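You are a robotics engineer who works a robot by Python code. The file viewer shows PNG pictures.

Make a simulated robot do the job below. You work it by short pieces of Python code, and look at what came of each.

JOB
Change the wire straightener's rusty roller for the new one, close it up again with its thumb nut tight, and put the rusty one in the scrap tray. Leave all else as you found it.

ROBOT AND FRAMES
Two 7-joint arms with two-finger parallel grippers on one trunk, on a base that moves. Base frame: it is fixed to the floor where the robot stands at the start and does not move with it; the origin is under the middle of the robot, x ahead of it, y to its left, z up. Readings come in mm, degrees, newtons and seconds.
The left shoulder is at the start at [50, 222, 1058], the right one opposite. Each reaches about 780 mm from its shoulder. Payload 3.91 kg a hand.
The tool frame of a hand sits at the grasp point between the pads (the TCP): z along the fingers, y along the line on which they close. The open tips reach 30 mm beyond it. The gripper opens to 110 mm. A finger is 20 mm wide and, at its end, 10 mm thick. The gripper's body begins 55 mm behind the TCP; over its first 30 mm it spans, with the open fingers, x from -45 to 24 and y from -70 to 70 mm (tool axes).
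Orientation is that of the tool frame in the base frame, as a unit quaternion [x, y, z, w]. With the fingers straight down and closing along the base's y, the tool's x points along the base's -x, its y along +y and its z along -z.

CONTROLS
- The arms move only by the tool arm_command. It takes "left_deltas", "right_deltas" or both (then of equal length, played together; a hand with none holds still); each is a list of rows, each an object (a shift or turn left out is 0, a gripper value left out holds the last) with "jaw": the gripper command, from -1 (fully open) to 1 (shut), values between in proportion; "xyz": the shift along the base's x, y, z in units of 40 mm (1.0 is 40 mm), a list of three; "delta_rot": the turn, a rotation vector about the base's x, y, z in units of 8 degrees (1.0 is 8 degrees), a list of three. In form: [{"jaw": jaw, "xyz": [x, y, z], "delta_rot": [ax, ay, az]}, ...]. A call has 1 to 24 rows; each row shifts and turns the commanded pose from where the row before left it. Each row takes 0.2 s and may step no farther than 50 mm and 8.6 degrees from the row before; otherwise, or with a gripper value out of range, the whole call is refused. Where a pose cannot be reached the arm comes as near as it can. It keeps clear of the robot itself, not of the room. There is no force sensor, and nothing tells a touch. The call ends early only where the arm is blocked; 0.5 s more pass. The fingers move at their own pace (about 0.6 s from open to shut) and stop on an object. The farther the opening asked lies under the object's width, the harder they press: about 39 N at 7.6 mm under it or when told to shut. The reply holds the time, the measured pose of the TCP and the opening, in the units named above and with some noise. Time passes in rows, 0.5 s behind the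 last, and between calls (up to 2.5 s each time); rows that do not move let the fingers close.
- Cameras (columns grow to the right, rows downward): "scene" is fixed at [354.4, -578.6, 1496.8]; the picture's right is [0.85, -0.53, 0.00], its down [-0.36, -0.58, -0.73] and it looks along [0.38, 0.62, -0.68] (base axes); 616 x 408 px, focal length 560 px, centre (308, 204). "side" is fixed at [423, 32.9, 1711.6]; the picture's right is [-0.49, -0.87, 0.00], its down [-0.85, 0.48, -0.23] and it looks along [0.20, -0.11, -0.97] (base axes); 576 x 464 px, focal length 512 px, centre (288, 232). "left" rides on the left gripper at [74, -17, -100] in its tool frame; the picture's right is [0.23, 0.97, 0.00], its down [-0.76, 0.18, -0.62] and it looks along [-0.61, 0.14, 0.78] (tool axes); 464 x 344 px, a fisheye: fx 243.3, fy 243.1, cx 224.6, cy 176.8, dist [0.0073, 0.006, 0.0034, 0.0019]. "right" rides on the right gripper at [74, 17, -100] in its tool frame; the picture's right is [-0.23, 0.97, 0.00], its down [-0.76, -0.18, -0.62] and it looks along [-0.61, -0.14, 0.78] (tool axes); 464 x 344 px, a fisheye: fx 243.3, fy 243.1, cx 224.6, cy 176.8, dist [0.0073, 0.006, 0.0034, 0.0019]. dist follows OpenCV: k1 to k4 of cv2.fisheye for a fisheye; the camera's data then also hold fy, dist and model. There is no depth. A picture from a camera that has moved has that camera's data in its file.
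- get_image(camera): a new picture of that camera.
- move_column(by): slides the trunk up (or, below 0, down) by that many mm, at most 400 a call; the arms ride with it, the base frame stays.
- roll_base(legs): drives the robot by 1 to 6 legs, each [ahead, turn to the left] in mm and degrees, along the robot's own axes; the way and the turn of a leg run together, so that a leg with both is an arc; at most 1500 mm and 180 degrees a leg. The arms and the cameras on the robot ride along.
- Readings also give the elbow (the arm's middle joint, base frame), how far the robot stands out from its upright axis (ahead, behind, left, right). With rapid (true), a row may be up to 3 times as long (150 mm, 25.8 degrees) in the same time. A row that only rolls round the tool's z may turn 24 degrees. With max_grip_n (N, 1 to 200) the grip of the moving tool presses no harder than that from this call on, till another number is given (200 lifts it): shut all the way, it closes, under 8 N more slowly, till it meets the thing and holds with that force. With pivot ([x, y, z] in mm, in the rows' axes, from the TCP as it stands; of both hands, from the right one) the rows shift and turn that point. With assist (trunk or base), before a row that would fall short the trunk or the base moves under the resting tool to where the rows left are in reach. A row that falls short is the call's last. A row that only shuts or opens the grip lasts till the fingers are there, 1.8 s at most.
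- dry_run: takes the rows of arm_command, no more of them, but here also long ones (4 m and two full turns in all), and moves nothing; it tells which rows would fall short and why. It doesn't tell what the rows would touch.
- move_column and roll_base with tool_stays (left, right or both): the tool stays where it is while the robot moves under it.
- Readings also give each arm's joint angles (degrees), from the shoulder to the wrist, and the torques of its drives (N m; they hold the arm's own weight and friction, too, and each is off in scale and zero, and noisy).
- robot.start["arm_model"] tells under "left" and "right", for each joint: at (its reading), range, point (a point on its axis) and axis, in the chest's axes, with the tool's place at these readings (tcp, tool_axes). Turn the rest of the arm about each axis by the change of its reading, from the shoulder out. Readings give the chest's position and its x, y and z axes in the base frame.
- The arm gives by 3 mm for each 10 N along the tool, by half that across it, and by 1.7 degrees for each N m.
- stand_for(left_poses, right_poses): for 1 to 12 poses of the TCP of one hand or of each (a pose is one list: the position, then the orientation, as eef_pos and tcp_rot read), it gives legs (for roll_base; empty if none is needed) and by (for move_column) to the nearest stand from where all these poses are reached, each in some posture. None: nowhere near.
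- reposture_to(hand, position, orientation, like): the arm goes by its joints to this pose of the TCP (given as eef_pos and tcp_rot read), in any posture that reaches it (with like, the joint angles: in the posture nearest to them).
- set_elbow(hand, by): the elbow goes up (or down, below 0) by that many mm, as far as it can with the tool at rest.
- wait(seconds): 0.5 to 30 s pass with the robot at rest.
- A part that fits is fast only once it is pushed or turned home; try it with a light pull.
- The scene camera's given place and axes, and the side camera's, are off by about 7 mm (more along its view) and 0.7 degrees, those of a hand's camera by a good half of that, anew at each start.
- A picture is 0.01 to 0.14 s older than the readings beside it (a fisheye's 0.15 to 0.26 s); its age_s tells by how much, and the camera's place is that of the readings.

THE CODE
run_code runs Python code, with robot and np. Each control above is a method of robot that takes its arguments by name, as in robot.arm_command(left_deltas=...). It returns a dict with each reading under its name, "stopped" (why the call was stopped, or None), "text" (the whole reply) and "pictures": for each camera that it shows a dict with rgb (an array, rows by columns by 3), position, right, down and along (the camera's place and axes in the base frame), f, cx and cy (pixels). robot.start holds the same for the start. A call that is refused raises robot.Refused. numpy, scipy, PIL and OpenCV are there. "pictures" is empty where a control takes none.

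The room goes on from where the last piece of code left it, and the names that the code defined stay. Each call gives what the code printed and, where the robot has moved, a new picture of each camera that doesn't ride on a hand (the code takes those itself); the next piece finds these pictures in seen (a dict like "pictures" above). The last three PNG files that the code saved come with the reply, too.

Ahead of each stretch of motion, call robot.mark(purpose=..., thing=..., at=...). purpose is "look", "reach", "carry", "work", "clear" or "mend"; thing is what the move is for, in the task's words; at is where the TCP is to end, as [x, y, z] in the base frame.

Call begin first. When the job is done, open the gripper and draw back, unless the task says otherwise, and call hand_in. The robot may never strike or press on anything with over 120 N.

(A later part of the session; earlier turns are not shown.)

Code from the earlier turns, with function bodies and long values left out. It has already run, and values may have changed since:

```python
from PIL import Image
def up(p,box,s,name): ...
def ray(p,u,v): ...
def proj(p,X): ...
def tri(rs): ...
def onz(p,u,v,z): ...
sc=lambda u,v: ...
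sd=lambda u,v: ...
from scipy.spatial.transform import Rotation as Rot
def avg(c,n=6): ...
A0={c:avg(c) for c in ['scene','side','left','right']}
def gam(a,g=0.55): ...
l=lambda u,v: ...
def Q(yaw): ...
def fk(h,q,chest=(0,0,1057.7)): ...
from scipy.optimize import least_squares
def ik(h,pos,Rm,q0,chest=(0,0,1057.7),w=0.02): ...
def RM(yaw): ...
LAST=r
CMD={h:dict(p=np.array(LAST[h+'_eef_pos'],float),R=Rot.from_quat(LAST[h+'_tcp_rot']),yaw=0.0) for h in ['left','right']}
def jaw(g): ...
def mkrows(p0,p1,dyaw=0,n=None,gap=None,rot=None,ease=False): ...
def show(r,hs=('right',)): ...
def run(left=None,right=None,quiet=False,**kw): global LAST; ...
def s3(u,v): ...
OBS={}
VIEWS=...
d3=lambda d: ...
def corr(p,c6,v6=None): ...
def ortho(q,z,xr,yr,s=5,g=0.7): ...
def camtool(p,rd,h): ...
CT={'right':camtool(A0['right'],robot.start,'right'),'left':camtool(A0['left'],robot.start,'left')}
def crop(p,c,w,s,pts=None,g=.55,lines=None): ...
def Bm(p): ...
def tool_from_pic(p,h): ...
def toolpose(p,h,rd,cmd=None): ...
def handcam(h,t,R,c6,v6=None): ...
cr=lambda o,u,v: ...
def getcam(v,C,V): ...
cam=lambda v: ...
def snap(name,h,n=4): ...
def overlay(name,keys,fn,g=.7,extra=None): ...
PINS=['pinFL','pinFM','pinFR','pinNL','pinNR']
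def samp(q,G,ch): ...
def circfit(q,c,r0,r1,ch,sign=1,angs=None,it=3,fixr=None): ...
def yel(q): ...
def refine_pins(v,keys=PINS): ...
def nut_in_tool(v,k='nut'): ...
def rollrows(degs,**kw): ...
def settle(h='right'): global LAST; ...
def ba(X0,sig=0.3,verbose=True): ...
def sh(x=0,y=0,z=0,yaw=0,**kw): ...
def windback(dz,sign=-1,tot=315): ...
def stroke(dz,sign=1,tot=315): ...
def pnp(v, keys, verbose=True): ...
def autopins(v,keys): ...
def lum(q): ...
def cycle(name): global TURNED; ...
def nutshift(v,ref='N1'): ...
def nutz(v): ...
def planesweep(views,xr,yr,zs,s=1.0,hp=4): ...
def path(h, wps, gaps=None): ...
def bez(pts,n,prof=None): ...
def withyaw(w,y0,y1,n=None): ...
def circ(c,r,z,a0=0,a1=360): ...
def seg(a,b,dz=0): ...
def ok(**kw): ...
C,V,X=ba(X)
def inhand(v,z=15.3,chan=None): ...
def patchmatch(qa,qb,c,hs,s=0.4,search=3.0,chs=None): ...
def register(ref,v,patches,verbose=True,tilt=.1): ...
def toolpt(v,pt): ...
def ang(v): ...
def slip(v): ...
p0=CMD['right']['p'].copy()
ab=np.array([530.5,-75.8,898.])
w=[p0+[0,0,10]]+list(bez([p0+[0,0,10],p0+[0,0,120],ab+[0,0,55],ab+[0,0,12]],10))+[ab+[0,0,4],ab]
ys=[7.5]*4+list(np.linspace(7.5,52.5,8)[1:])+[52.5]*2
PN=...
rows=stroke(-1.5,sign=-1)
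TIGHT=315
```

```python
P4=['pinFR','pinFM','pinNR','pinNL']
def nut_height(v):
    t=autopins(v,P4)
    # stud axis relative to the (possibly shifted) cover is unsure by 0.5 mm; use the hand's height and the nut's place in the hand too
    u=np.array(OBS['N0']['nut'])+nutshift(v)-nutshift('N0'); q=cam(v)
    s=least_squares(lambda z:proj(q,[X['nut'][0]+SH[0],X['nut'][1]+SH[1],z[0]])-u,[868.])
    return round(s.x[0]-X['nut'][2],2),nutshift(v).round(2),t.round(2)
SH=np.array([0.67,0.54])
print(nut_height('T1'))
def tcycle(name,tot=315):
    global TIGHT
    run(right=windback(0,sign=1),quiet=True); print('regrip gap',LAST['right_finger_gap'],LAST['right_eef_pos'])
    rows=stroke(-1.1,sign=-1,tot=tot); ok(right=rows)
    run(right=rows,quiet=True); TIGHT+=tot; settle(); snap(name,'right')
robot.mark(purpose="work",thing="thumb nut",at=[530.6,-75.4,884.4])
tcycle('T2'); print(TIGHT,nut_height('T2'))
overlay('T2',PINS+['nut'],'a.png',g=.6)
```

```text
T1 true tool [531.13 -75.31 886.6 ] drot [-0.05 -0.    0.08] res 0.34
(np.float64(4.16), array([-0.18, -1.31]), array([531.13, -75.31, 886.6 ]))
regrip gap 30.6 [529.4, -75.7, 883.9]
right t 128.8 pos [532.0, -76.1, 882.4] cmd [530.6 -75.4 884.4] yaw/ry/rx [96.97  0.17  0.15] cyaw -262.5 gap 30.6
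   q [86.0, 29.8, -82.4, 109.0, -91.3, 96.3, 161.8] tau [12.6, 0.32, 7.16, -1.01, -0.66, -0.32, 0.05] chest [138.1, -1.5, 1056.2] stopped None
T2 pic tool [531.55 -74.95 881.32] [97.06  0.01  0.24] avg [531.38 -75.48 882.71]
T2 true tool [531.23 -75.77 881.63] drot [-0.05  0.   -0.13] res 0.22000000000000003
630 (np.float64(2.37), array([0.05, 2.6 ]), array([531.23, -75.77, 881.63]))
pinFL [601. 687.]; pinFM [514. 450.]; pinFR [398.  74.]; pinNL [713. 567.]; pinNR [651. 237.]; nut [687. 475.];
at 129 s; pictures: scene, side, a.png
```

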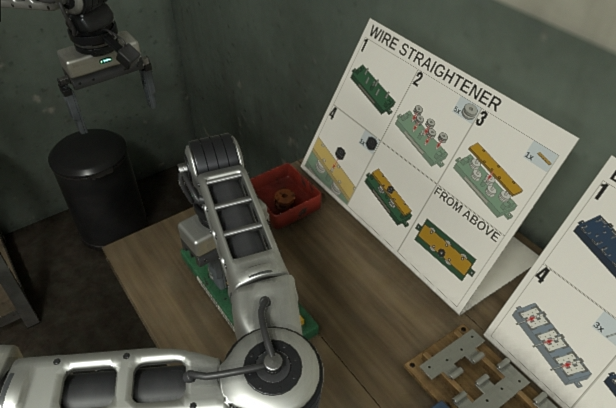

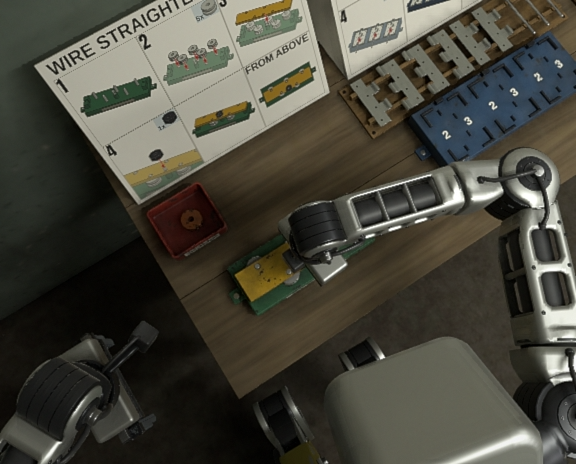

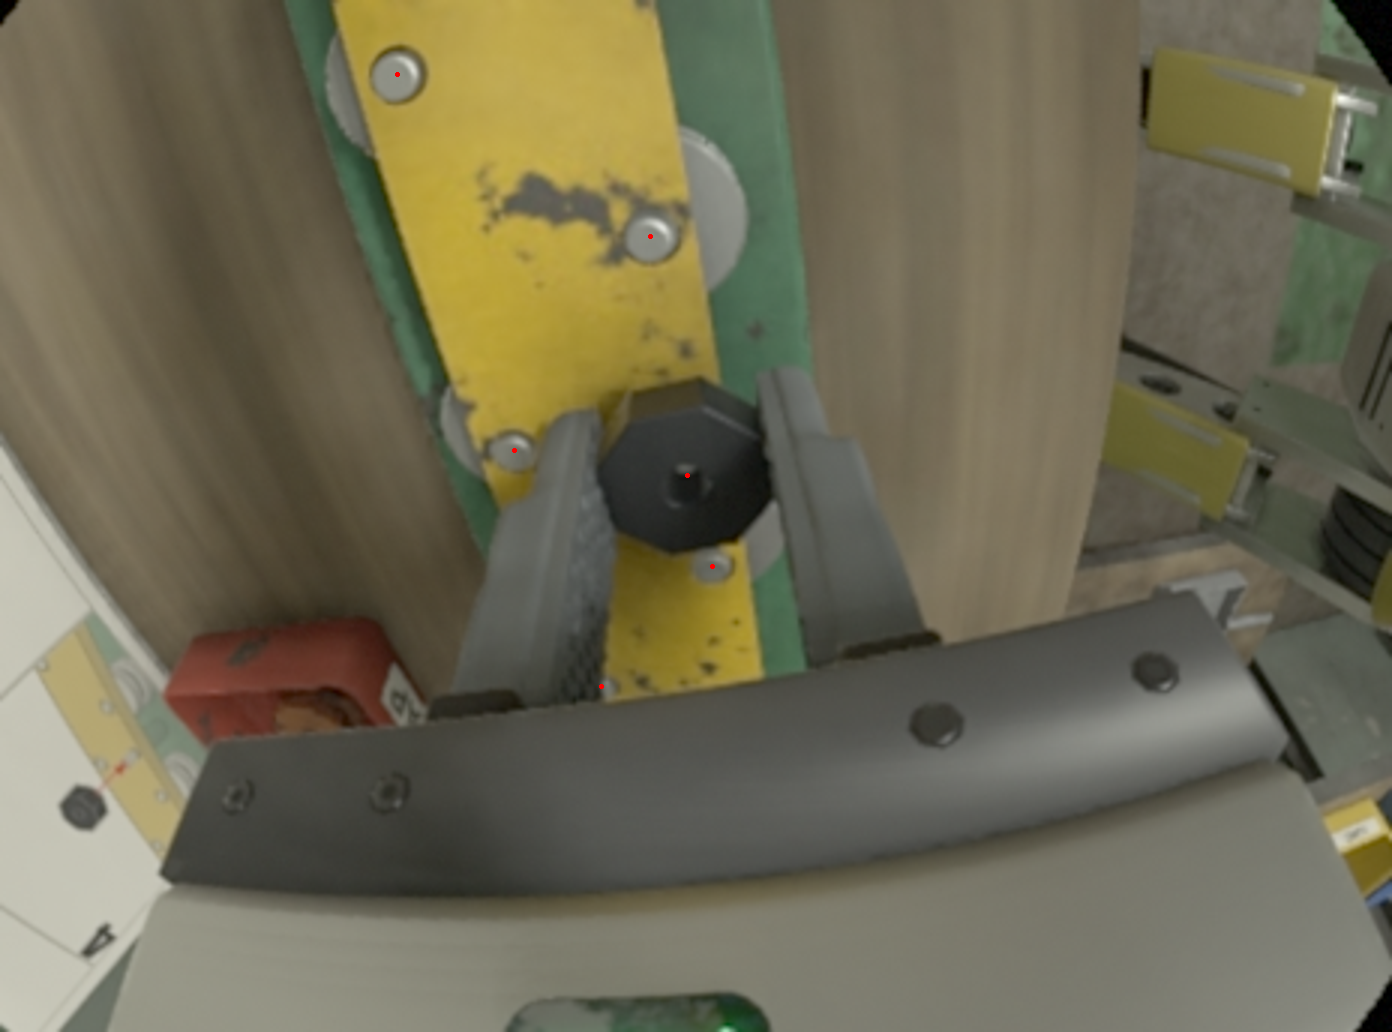

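```python
def tcycle(name,tot=315,up_=0.0):
    global TIGHT
    run(right=windback(up_,sign=1),quiet=True); print('regrip gap',LAST['right_finger_gap'],LAST['right_eef_pos'])
    rows=stroke(-1.6,sign=-1,tot=tot); ok(right=rows)
    run(right=rows,quiet=True); TIGHT+=tot; settle(); snap(name,'right')
robot.mark(purpose="work",thing="thumb nut",at=[530.6,-75.4,883.4])
tcycle('T3',up_=0.6); print(TIGHT,nut_height('T3'))
PT=[(755,330,820,5),(650,236,850,3),(397,74,850,3),(715,180,838,9),(340,75,838,7),(245,652,818,6),(175,690,834,6),(1125,340,798,8),(790,150,820,8),(950,200,798,22),(200,200,798,22),(60,520,800,8),(83,805,850,8)]
overlay('T3',PINS+['nut'],'a.png',g=.6)
```

```text
regrip gap 30.6 [531.1, -75.6, 883.7]
right t 137.5 pos [530.5, -75.6, 881.6] cmd [530.6 -75.4 883.4] yaw/ry/rx [96.89  0.1   0.24] cyaw -262.5 gap 30.6
   q [80.4, 29.1, -77.7, 109.0, -95.3, 99.7, 161.4] tau [11.78, 1.51, 6.17, -0.47, -0.45, 0.27, 0.02] chest [138.7, 0.2, 1065.3] stopped None
T3 pic tool [531.48 -74.52 881.24] [97.08  0.04  0.26] avg [530.86 -75.17 882.08]
T3 true tool [531.14 -75.35 881.55] drot [-0.04  0.01 -0.08] res 0.30000000000000004
945 (np.float64(1.59), array([0.29, 1.22]), array([531.14, -75.35, 881.55]))
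pinFL [601. 686.]; pinFM [513. 449.]; pinFR [397.  72.]; pinNL [712. 565.]; pinNR [650. 234.]; nut [687. 474.];
at 137 s; pictures: scene, side, a.png
```

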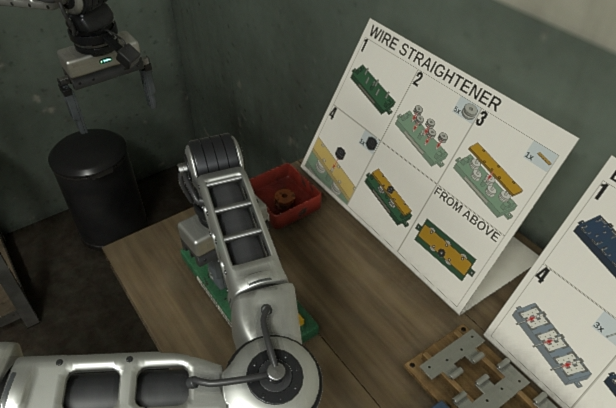

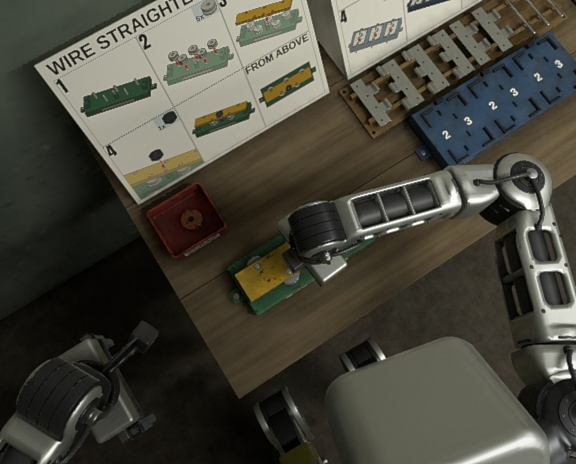

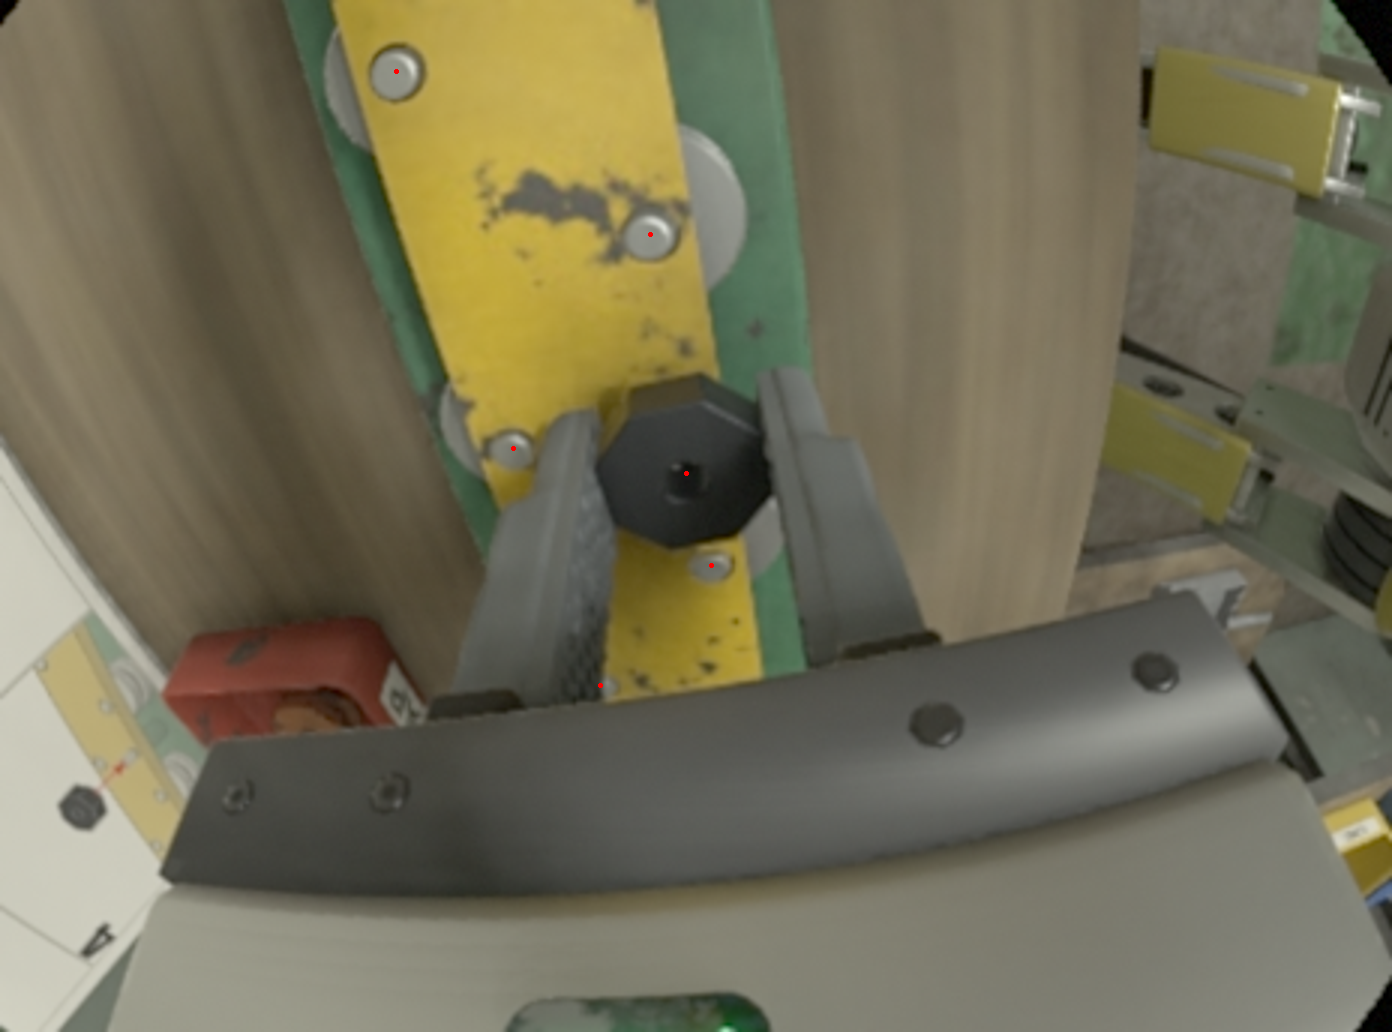

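```python
robot.mark(purpose="work",thing="thumb nut",at=[530.6,-75.4,882.2])
tcycle('T4',up_=0.4); print(TIGHT,nut_height('T4'))
overlay('T4',PINS+['nut'],'a.png',g=.6)
```

```text
regrip gap 30.6 [530.4, -76.9, 883.5]
right t 146.0 pos [530.8, -76.0, 881.3] cmd [530.6 -75.4 882.2] yaw/ry/rx [97.13  0.1   0.24] cyaw -262.5 gap 30.6
   q [77.9, 28.8, -75.3, 109.1, -97.0, 101.5, 161.0] tau [10.44, 0.39, 4.94, 0.36, 0.01, 0.14, 0.04] chest [137.9, 0.6, 1067.8] stopped None
T4 pic tool [530.49 -76.07 881.13] [97.04  0.18  0.11] avg [530.63 -75.82 881.54]
T4 true tool [531.29 -76.24 880.98] drot [-0.03  0.01 -0.16] res 0.24
1260 (np.float64(0.47), array([0.24, 1.95]), array([531.29, -76.24, 880.98]))
pinFL [602. 690.]; pinFM [514. 454.]; pinFR [397.  77.]; pinNL [713. 570.]; pinNR [651. 240.]; nut [688. 479.];
at 146 s; pictures: scene, side, a.png
```

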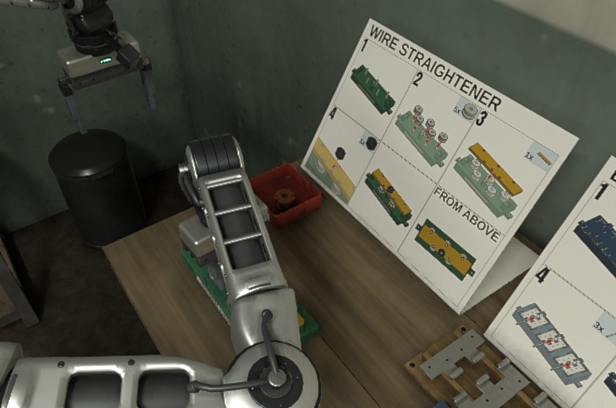

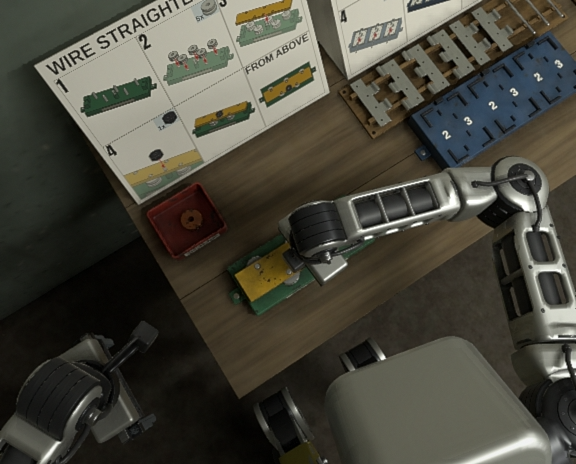

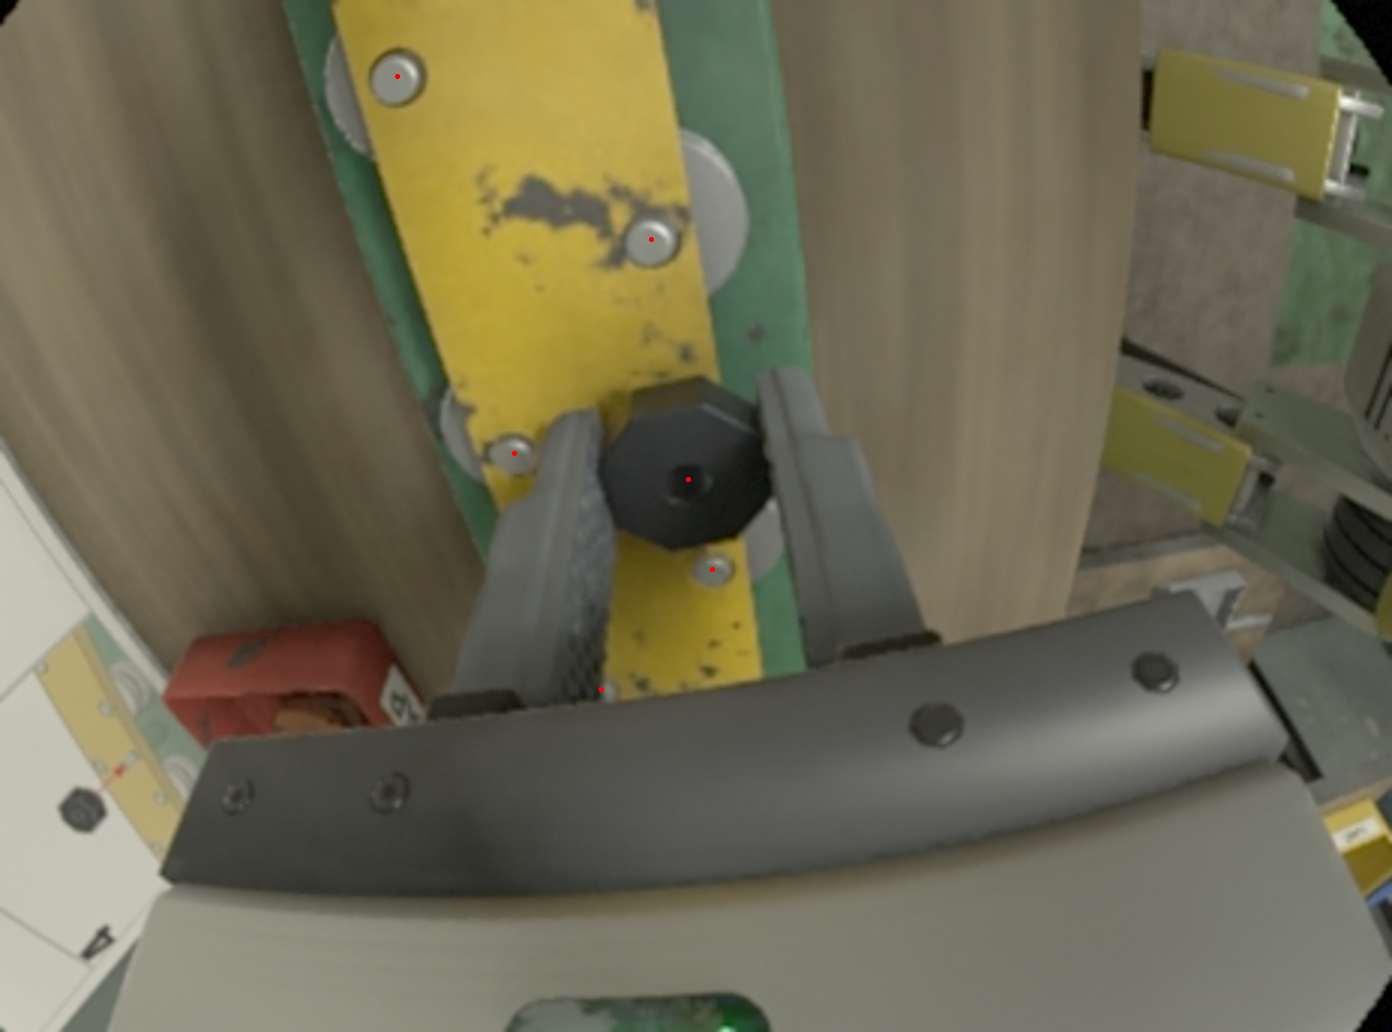

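```python
robot.mark(purpose="work",thing="thumb nut",at=[530.6,-75.4,882.2])
run(right=windback(0.4,sign=1),quiet=True); print('regrip gap',LAST['right_finger_gap'],LAST['right_eef_pos'],LAST['right_joint torques'][6])
def yawof(r): return (Rot.from_quat(r['right_tcp_rot'])*Rot.from_quat([0,1,0,0]).inv()).as_euler('zyx',degrees=True)[0]
def step(rows):
    global TIGHT
    r=run(right=rows,quiet=True); TIGHT+=-8*sum(w['delta_rot'][2] for w in rows)
    lag=(yawof(r)-CMD['right']['yaw']+180)%360-180
    print(round(TIGHT),'cyaw',round(CMD['right']['yaw'],1),'lag',round(lag,2),'tau7',r['right_joint torques'][6],'gap',r['right_finger_gap'],'z',r['right_eef_pos'][2],r['stopped'])
    return abs(r['right_joint torques'][6]),lag,r
t,lag,r=step([sh(z=-.5,yaw=-8)]+rollrows([-18,-18,-16,-10]))
while t<0.22 and lag<1.2 and not r['stopped'] and r['right_finger_gap']<31.3 and CMD['right']['yaw']>-245:
    t,lag,r=step(rollrows([-10,-6]))
settle(); p=snap('T5','right'); print(nutshift('T5')); overlay('T5',PINS+['nut'],'a.png',g=.6)
```

```text
regrip gap 30.6 [531.2, -76.3, 880.7] 0.0
1330 cyaw -17.5 lag -0.33 tau7 0.03 gap 30.6 z 880.5 None
1346 cyaw -33.5 lag -0.33 tau7 0.04 gap 30.6 z 880.4 None
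1362 cyaw -49.5 lag -0.66 tau7 0.02 gap 30.6 z 880.5 None
1378 cyaw -65.5 lag -0.51 tau7 0.11 gap 30.6 z 880.5 None
1394 cyaw -81.5 lag -0.55 tau7 0.12 gap 30.6 z 880.5 None
1410 cyaw -97.5 lag -0.37 tau7 0.08 gap 30.6 z 880.4 None
1426 cyaw -113.5 lag -0.07 tau7 0.16 gap 30.6 z 880.4 None
1442 cyaw -129.5 lag -0.34 tau7 0.03 gap 30.6 z 880.5 None
1458 cyaw -145.5 lag -0.17 tau7 0.11 gap 30.6 z 880.5 None
1474 cyaw -161.5 lag 0.03 tau7 0.26 gap 30.6 z 880.5 None
right t 159.1 pos [530.8, -76.5, 880.5] cmd [530.6 -75.4 882.1] yaw/ry/rx [-161.81    0.23   -0.04] cyaw -161.5 gap 30.6
   q [80.0, 29.2, -78.2, 109.1, -95.9, 99.4, 60.2] tau [12.0, 1.24, 6.03, -0.84, -0.44, 0.39, 0.22] chest [139.1, -0.3, 1069.2] stopped None
T5 pic tool [530.83 -76.61 880.86] [-161.81    0.21    0.08] avg [530.74 -76.17 881.15]
[-6.71 13.67]
pinFL [284. 269.]; pinFM [690. 253.]; pinFR [1084.  292.]; pinNL [492. 425.]; pinNR [873. 434.]; nut [684. 478.];
at 159 s; pictures: scene, side, a.png
```

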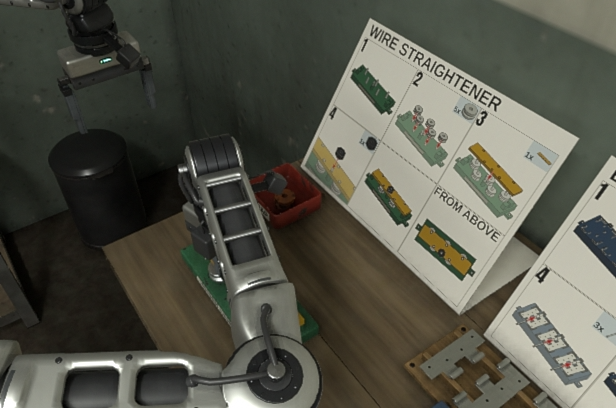

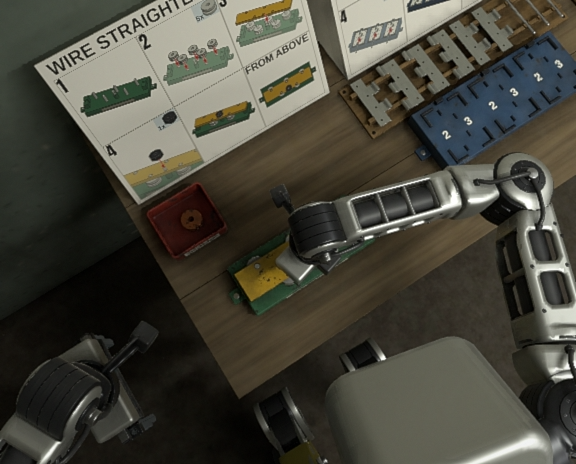

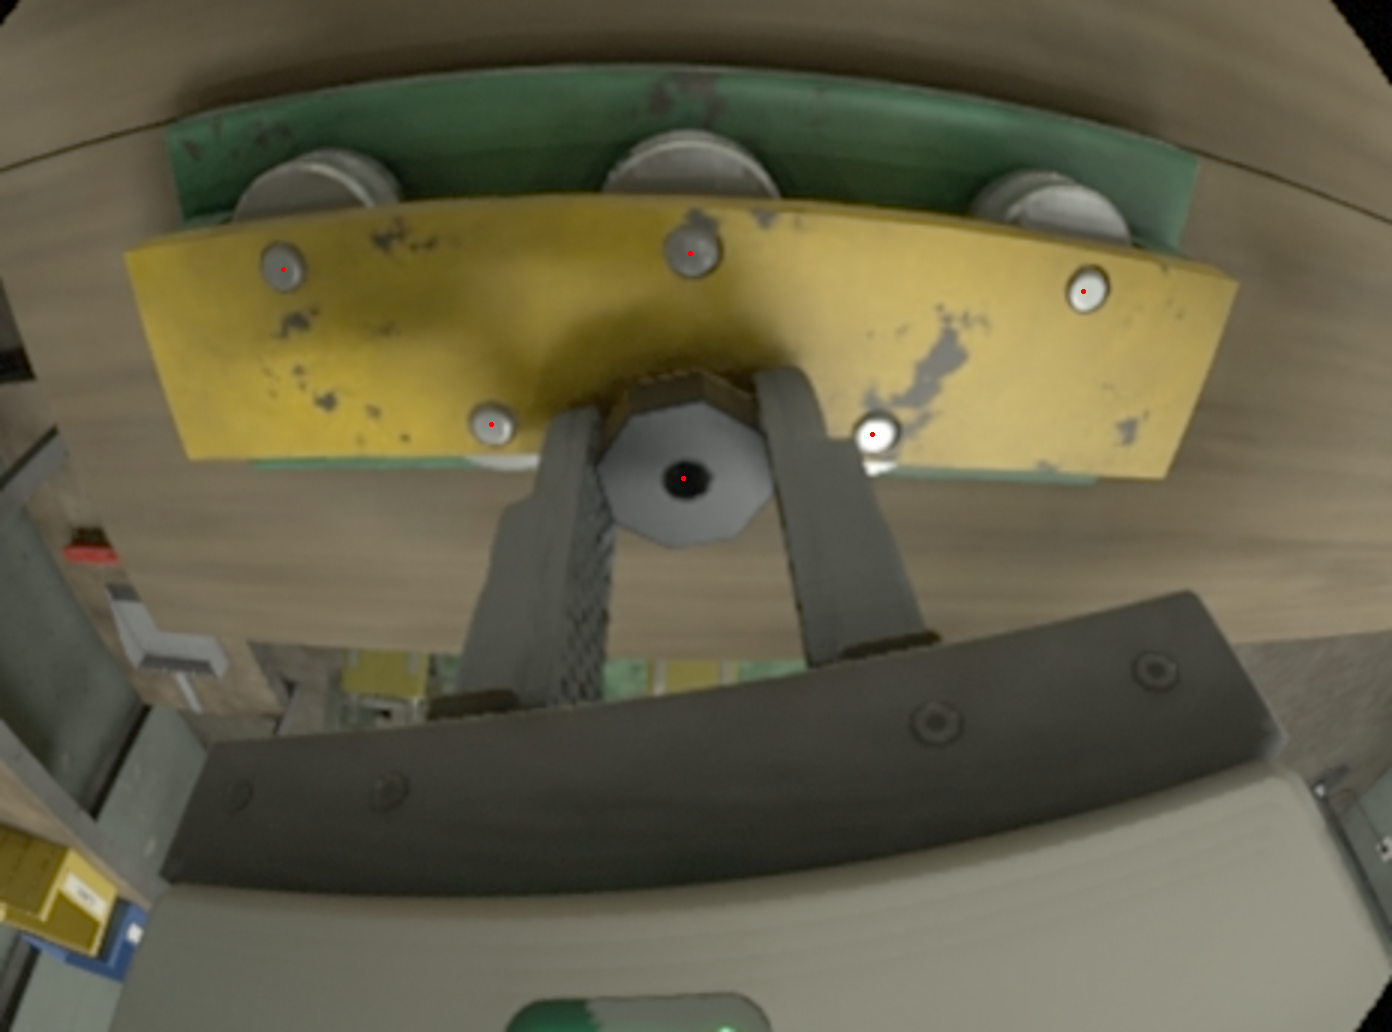

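```python
def nutrot(v,ref='T5'):
    qa=corr(CT['right'],C['right']); qb=dict(qa); A=lum(VIEWS[ref][0]); B=lum(VIEWS[v][0])
    g=np.arange(-20,20,.4); G=np.stack([*np.meshgrid(g,g,indexing='ij'),np.full((100,100),13.)],-1); m=(np.abs(G[...,1])<13)&(np.hypot(G[...,0],G[...,1])<18.5); G=G[m]
    a=samp(qa,G,A)
    def f(x): return x[3]*samp(qb,Rot.from_euler('z',x[0],degrees=True).apply(G)+[x[1],x[2],0],B)+x[4]-a
    return least_squares(f,[0.1,0.01,0.01,1,0],loss='soft_l1',f_scale=4).x[:3]
for i in range(8):
    t,lag,r=step(rollrows([-4,-2]))
    if t>0.8 or lag>2.2 or r['stopped'] or r['right_finger_gap']>31.3: break
settle(); p=snap('T6','right'); print(nutrot('T6')); overlay('T6',PINS+['nut'],'a.png',g=.6)
```

```text
1480 cyaw -167.5 lag 0.02 tau7 0.28 gap 30.6 z 880.5 None
1486 cyaw -173.5 lag 0.15 tau7 0.31 gap 30.6 z 880.5 None
1492 cyaw -179.5 lag 0.07 tau7 0.32 gap 30.6 z 880.5 None
1498 cyaw -185.5 lag 0.34 tau7 0.39 gap 30.6 z 880.5 None
1504 cyaw -191.5 lag 0.59 tau7 0.42 gap 30.6 z 880.5 None
1510 cyaw -197.5 lag 0.48 tau7 0.45 gap 30.6 z 880.5 None
1516 cyaw -203.5 lag 0.32 tau7 0.46 gap 30.6 z 880.5 None
1522 cyaw -209.5 lag 0.32 tau7 0.48 gap 30.6 z 880.5 None
right t 165.0 pos [530.9, -76.2, 880.4] cmd [530.6 -75.4 882.1] yaw/ry/rx [150.82   0.11   0.03] cyaw -209.5 gap 30.6
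   q [78.5, 28.8, -76.4, 109.1, -96.9, 100.7, 107.6] tau [11.35, -0.06, 6.34, -0.25, -0.2, -0.48, 0.44] chest [139.1, -0.6, 1069.2] stopped None
T6 pic tool [531.41 -75.66 880.2 ] [150.7    0.1    0.12] avg [530.97 -75.75 880.9 ]
[ 22.19 -21.91   3.63]
pinFL [351. 546.]; pinFM [546. 312.]; pinFR [865.   6.]; pinNL [564. 536.]; pinNR [836. 299.]; nut [687. 479.];
at 165 s; pictures: scene, side, a.png
```

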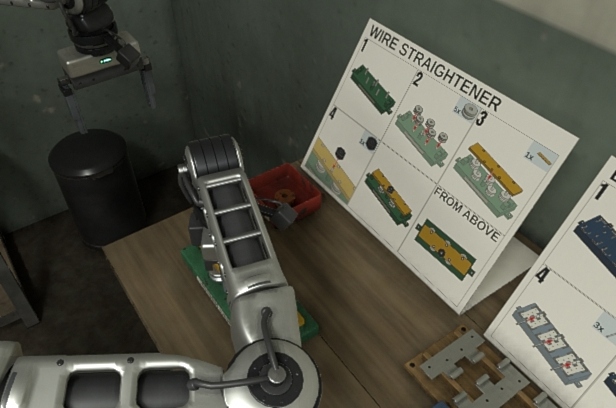

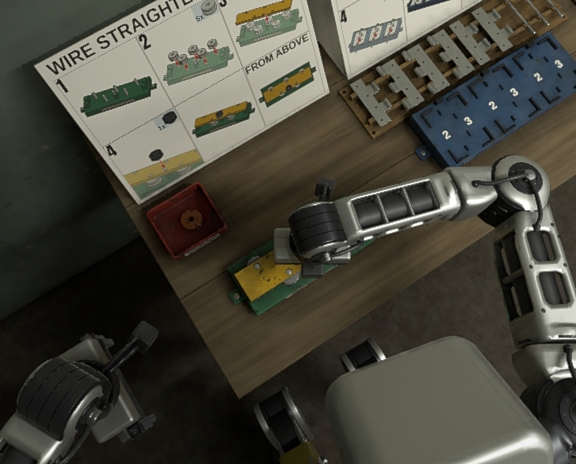

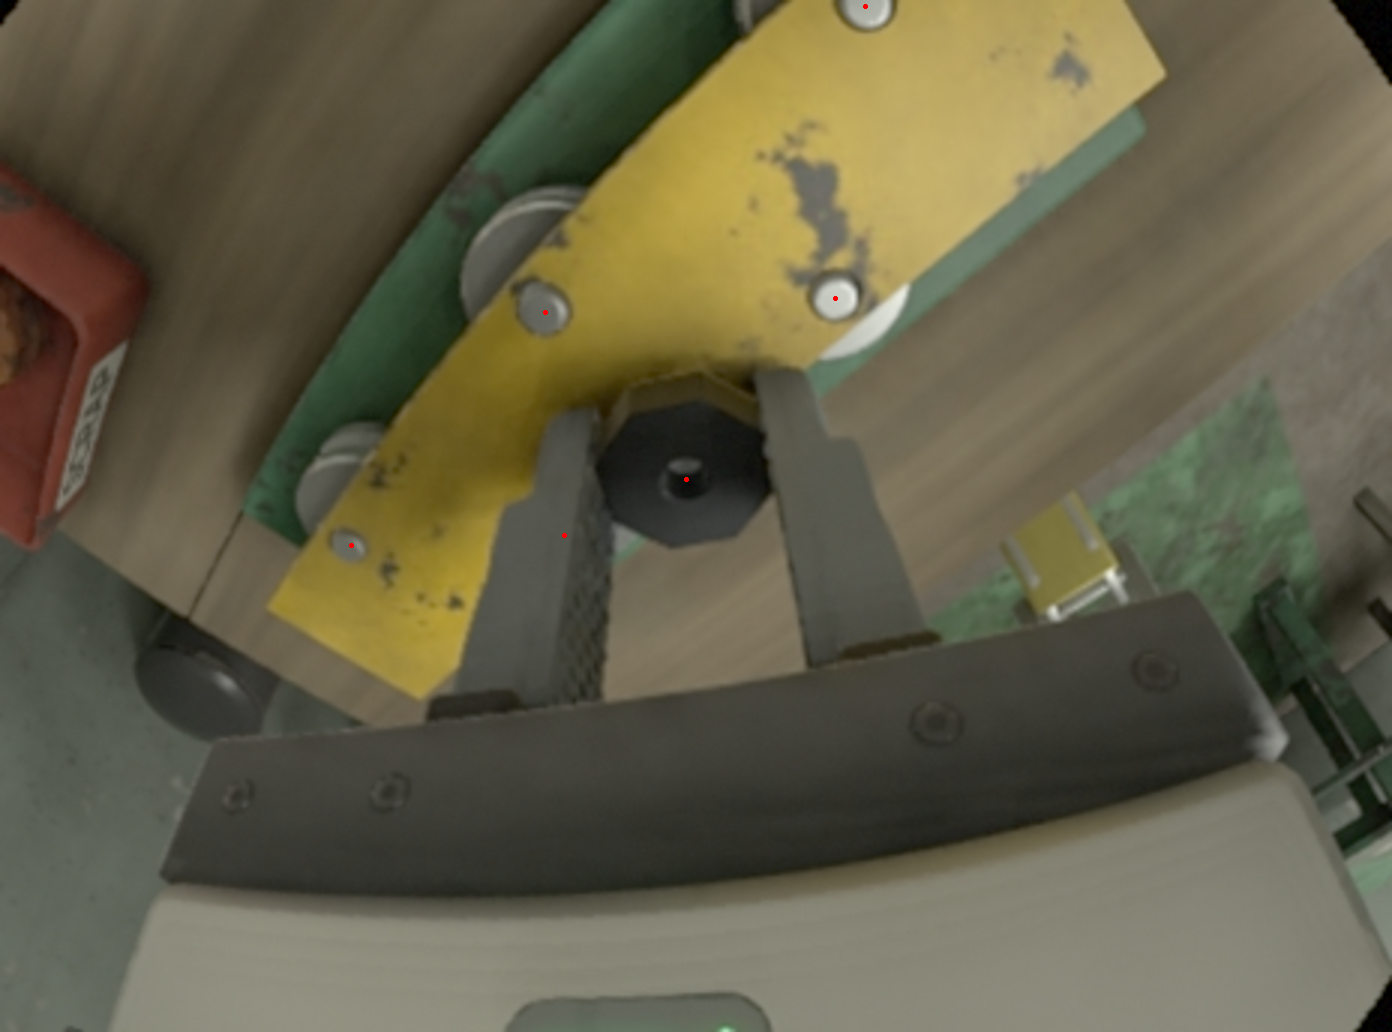

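```python
for i in range(4):
    t,lag,r=step(rollrows([-6,-3]))
    if t>0.9 or lag>2.2 or r['stopped'] or r['right_finger_gap']>31.3: break
settle(); p=snap('T7','right'); overlay('T7',PINS+['nut'],'a.png',g=.6)
Image.fromarray(np.hstack([crop(VIEWS[v][0],(228,152),40,6) for v in ['N0','T6','T7']])).save('b.png')
```

```text
1531 cyaw -218.5 lag 0.58 tau7 0.58 gap 30.6 z 880.5 None
1540 cyaw -227.5 lag 0.32 tau7 0.38 gap 30.6 z 880.5 None
1549 cyaw -236.5 lag 0.55 tau7 0.62 gap 30.8 z 880.5 None
1558 cyaw -245.5 lag 0.66 tau7 0.69 gap 30.8 z 880.5 None
right t 169.0 pos [531.0, -76.0, 880.5] cmd [530.6 -75.4 882.1] yaw/ry/rx [114.75   0.03   0.16] cyaw -245.5 gap 30.8
   q [77.2, 28.7, -74.9, 109.3, -97.8, 101.8, 143.5] tau [11.81, 1.2, 6.36, 0.46, 0.16, 0.56, 0.56] chest [139.1, -0.2, 1068.6] stopped None
T7 pic tool [530.71 -75.55 879.75] [114.72   0.05   0.18] avg [530.77 -75.65 880.78]
pinFL [509. 662.]; pinFM [505. 406.]; pinFR [529.  -8.]; pinNL [660. 570.]; pinNR [718. 237.]; nut [686. 478.];
at 169 s; pictures: scene, side, a.png, b.png
```

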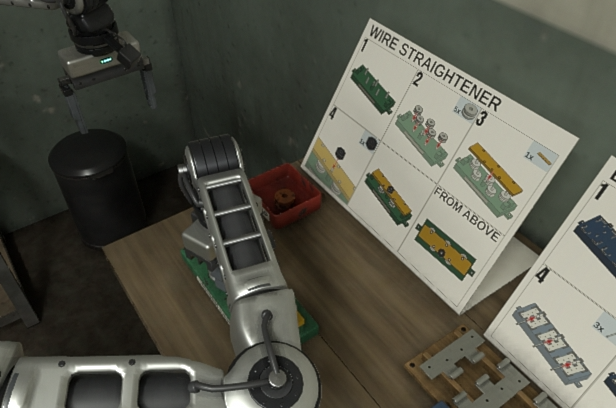

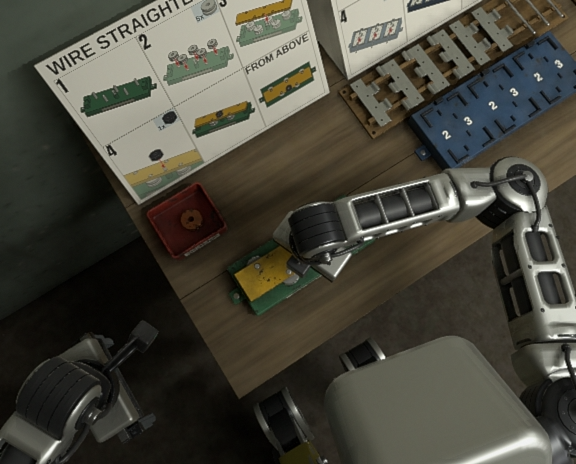

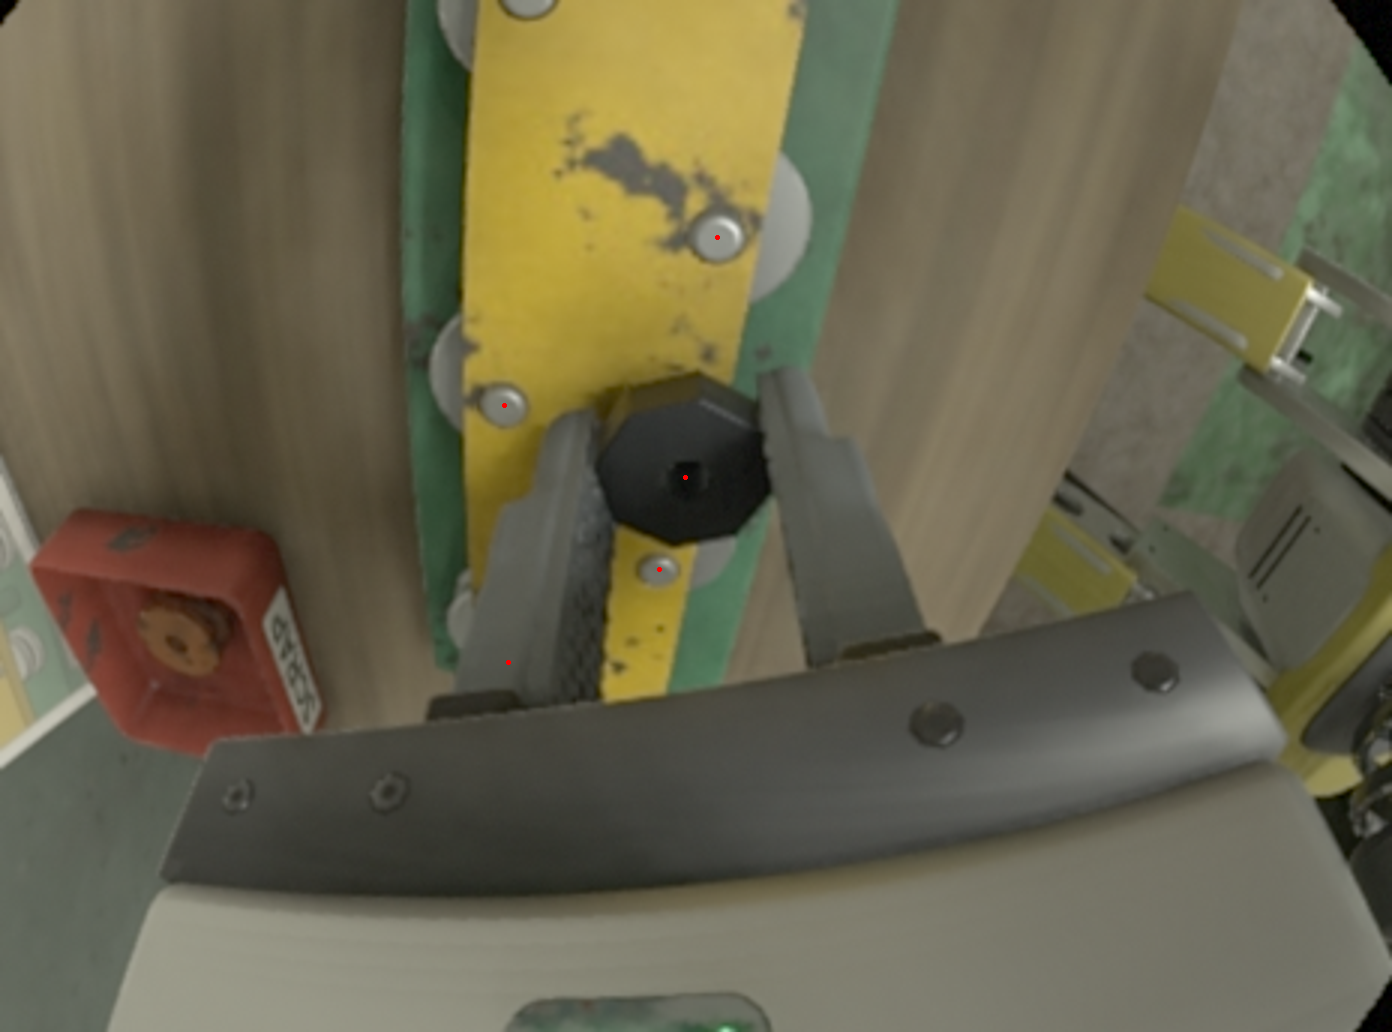

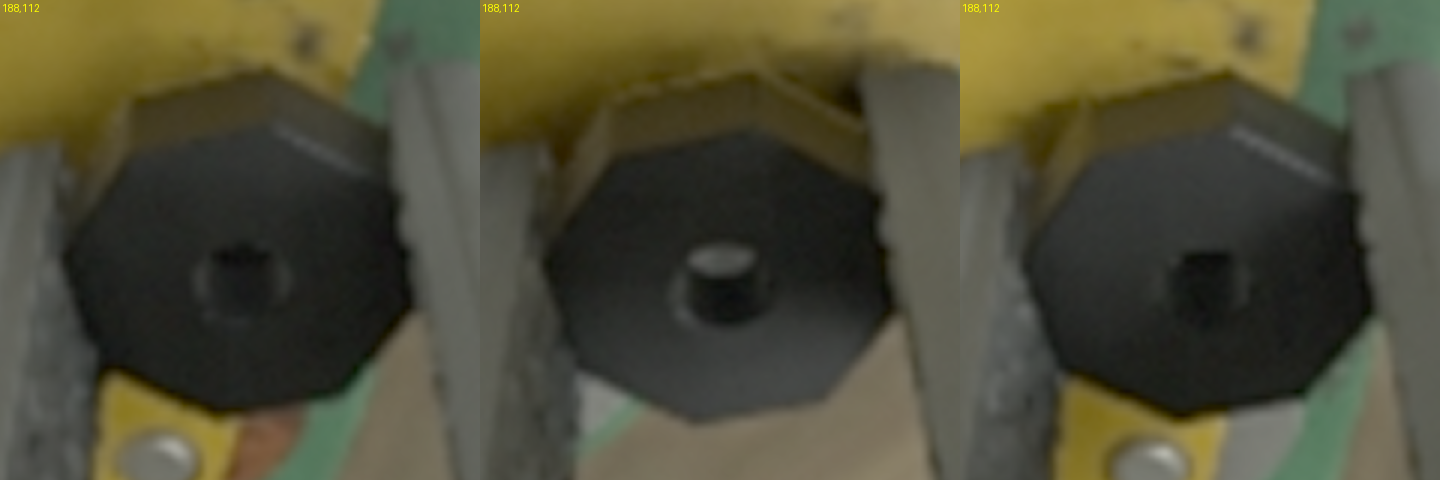

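```python
for i in range(2):
    rows=rollrows([-6,-4]); ok(right=rows)
    t,lag,r=step(rows)
    if t>1.0 or lag>2.2 or r['stopped'] or r['right_finger_gap']>31.5: break
settle(); p=snap('T8','right'); print(nut_height('T8'))
Image.fromarray(np.hstack([crop(VIEWS[v][0],(228,152),40,6) for v in ['N0','T7','T8']])).save('b.png')
```

```text
1568 cyaw -255.5 lag 1.03 tau7 0.78 gap 30.8 z 880.5 None
1578 cyaw -265.5 lag 1.01 tau7 0.82 gap 30.8 z 880.5 None
right t 170.9 pos [531.1, -76.0, 880.5] cmd [530.6 -75.4 882.1] yaw/ry/rx [94.94  0.09  0.24] cyaw -265.5 gap 30.8
   q [78.0, 28.8, -75.3, 109.4, -97.2, 101.5, 163.4] tau [11.77, 1.43, 6.43, 0.07, 0.2, 0.65, 0.56] chest [140.7, -0.2, 1066.6] stopped None
T8 pic tool [530.81 -75.59 879.5 ] [94.99 -0.07  0.29] avg [530.84 -75.66 880.7 ]
T8 true tool [530.33 -75.39 880.57] drot [-0.05 -0.01  0.36] res 0.16000000000000003
(np.float64(-0.12), array([-0.25,  0.69]), array([530.33, -75.39, 880.57]))
at 171 s; pictures: scene, side, b.png
```

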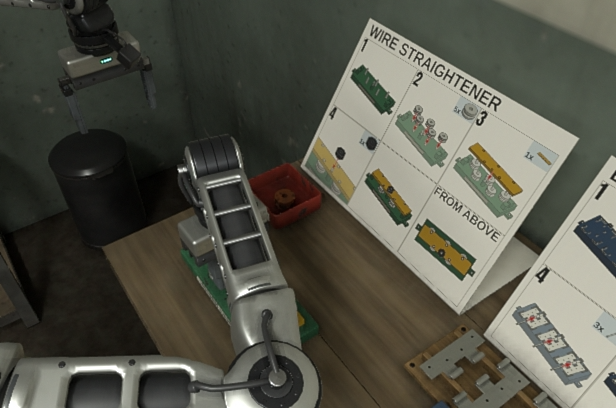

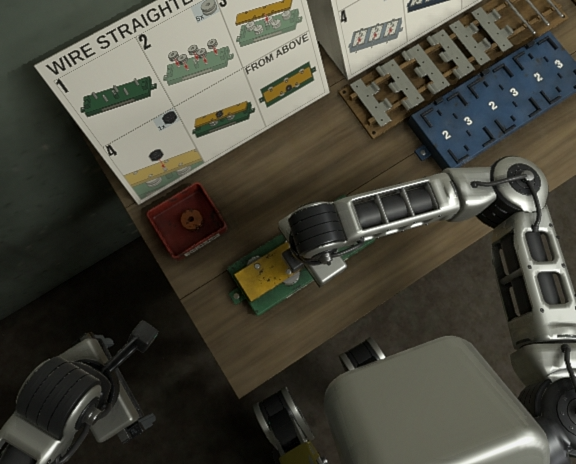

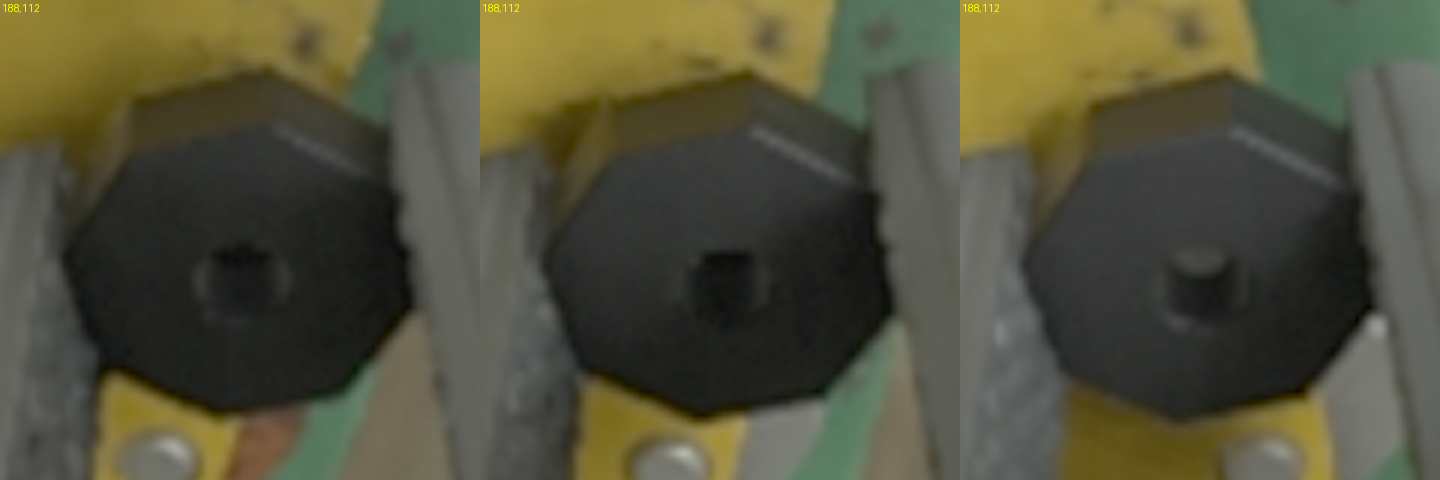

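```python
p0=CMD['right']['p'].copy(); end=np.array([470,-215,1000.])
w=[p0+[0,0,12],p0+[0,0,36]]+list(bez([p0+[0,0,36],p0+[0,0,95],[495,-150,1000],end],7))
ys=[CMD['right']['yaw']]*2+list(CMD['right']['yaw']+np.arange(1,8)*5)
rows=[{'jaw':jaw(52)}]+path('right',[list(a)+[b] for a,b in zip(w,ys)],[None,None]+[110]*7); ok(right=rows)
robot.mark(purpose="clear",thing="thumb nut",at=end.tolist())
r=run(right=rows); settle()
E={c:avg(c,4) for c in ['scene','side','right']}
Image.fromarray(np.hstack([crop(A0['scene'],(280,270),120,3,g=.75),crop(E['scene'],(280,270),120,3,g=.75)])).save('a.png')
Image.fromarray(np.hstack([crop(A0['side'],(265,235),125,3,g=.75),crop(E['side'],(265,235),125,3,g=.75)])).save('b.png')
d=np.abs(E['side']['rgbf']/E['side']['rgbf'][:150].mean()-A0['side']['rgbf']/A0['side']['rgbf'][:150].mean()).mean(-1)
Image.fromarray(np.clip(d*400,0,255).astype(np.uint8)).resize((1152,928)).save('c.png')
```

```text
right t 173.6 pos [470.5, -213.8, 1000.0] cmd [ 470. -215. 1000.] yaw/ry/rx [129.07  -0.35   0.21] cyaw -230.5 gap 110.0
   q [99.6, 58.6, -74.9, 125.4, -72.1, 105.5, 120.7] tau [7.87, -0.48, 4.59, -1.83, -0.12, 0.01, -0.03] chest [138.3, -0.3, 1073.5] stopped None
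right t 174.1 pos [470.3, -213.7, 1000.3] cmd [ 470. -215. 1000.] yaw/ry/rx [128.82  -0.15   0.05] cyaw -230.5 gap 110.0
   q [99.7, 58.5, -75.0, 125.3, -72.0, 105.6, 121.0] tau [8.78, -1.15, 5.0, -1.72, -0.08, 0.06, 0.03] chest [138.4, -0.4, 1073.5] stopped None
at 174 s; pictures: scene, side, a.png, b.png, c.png
```

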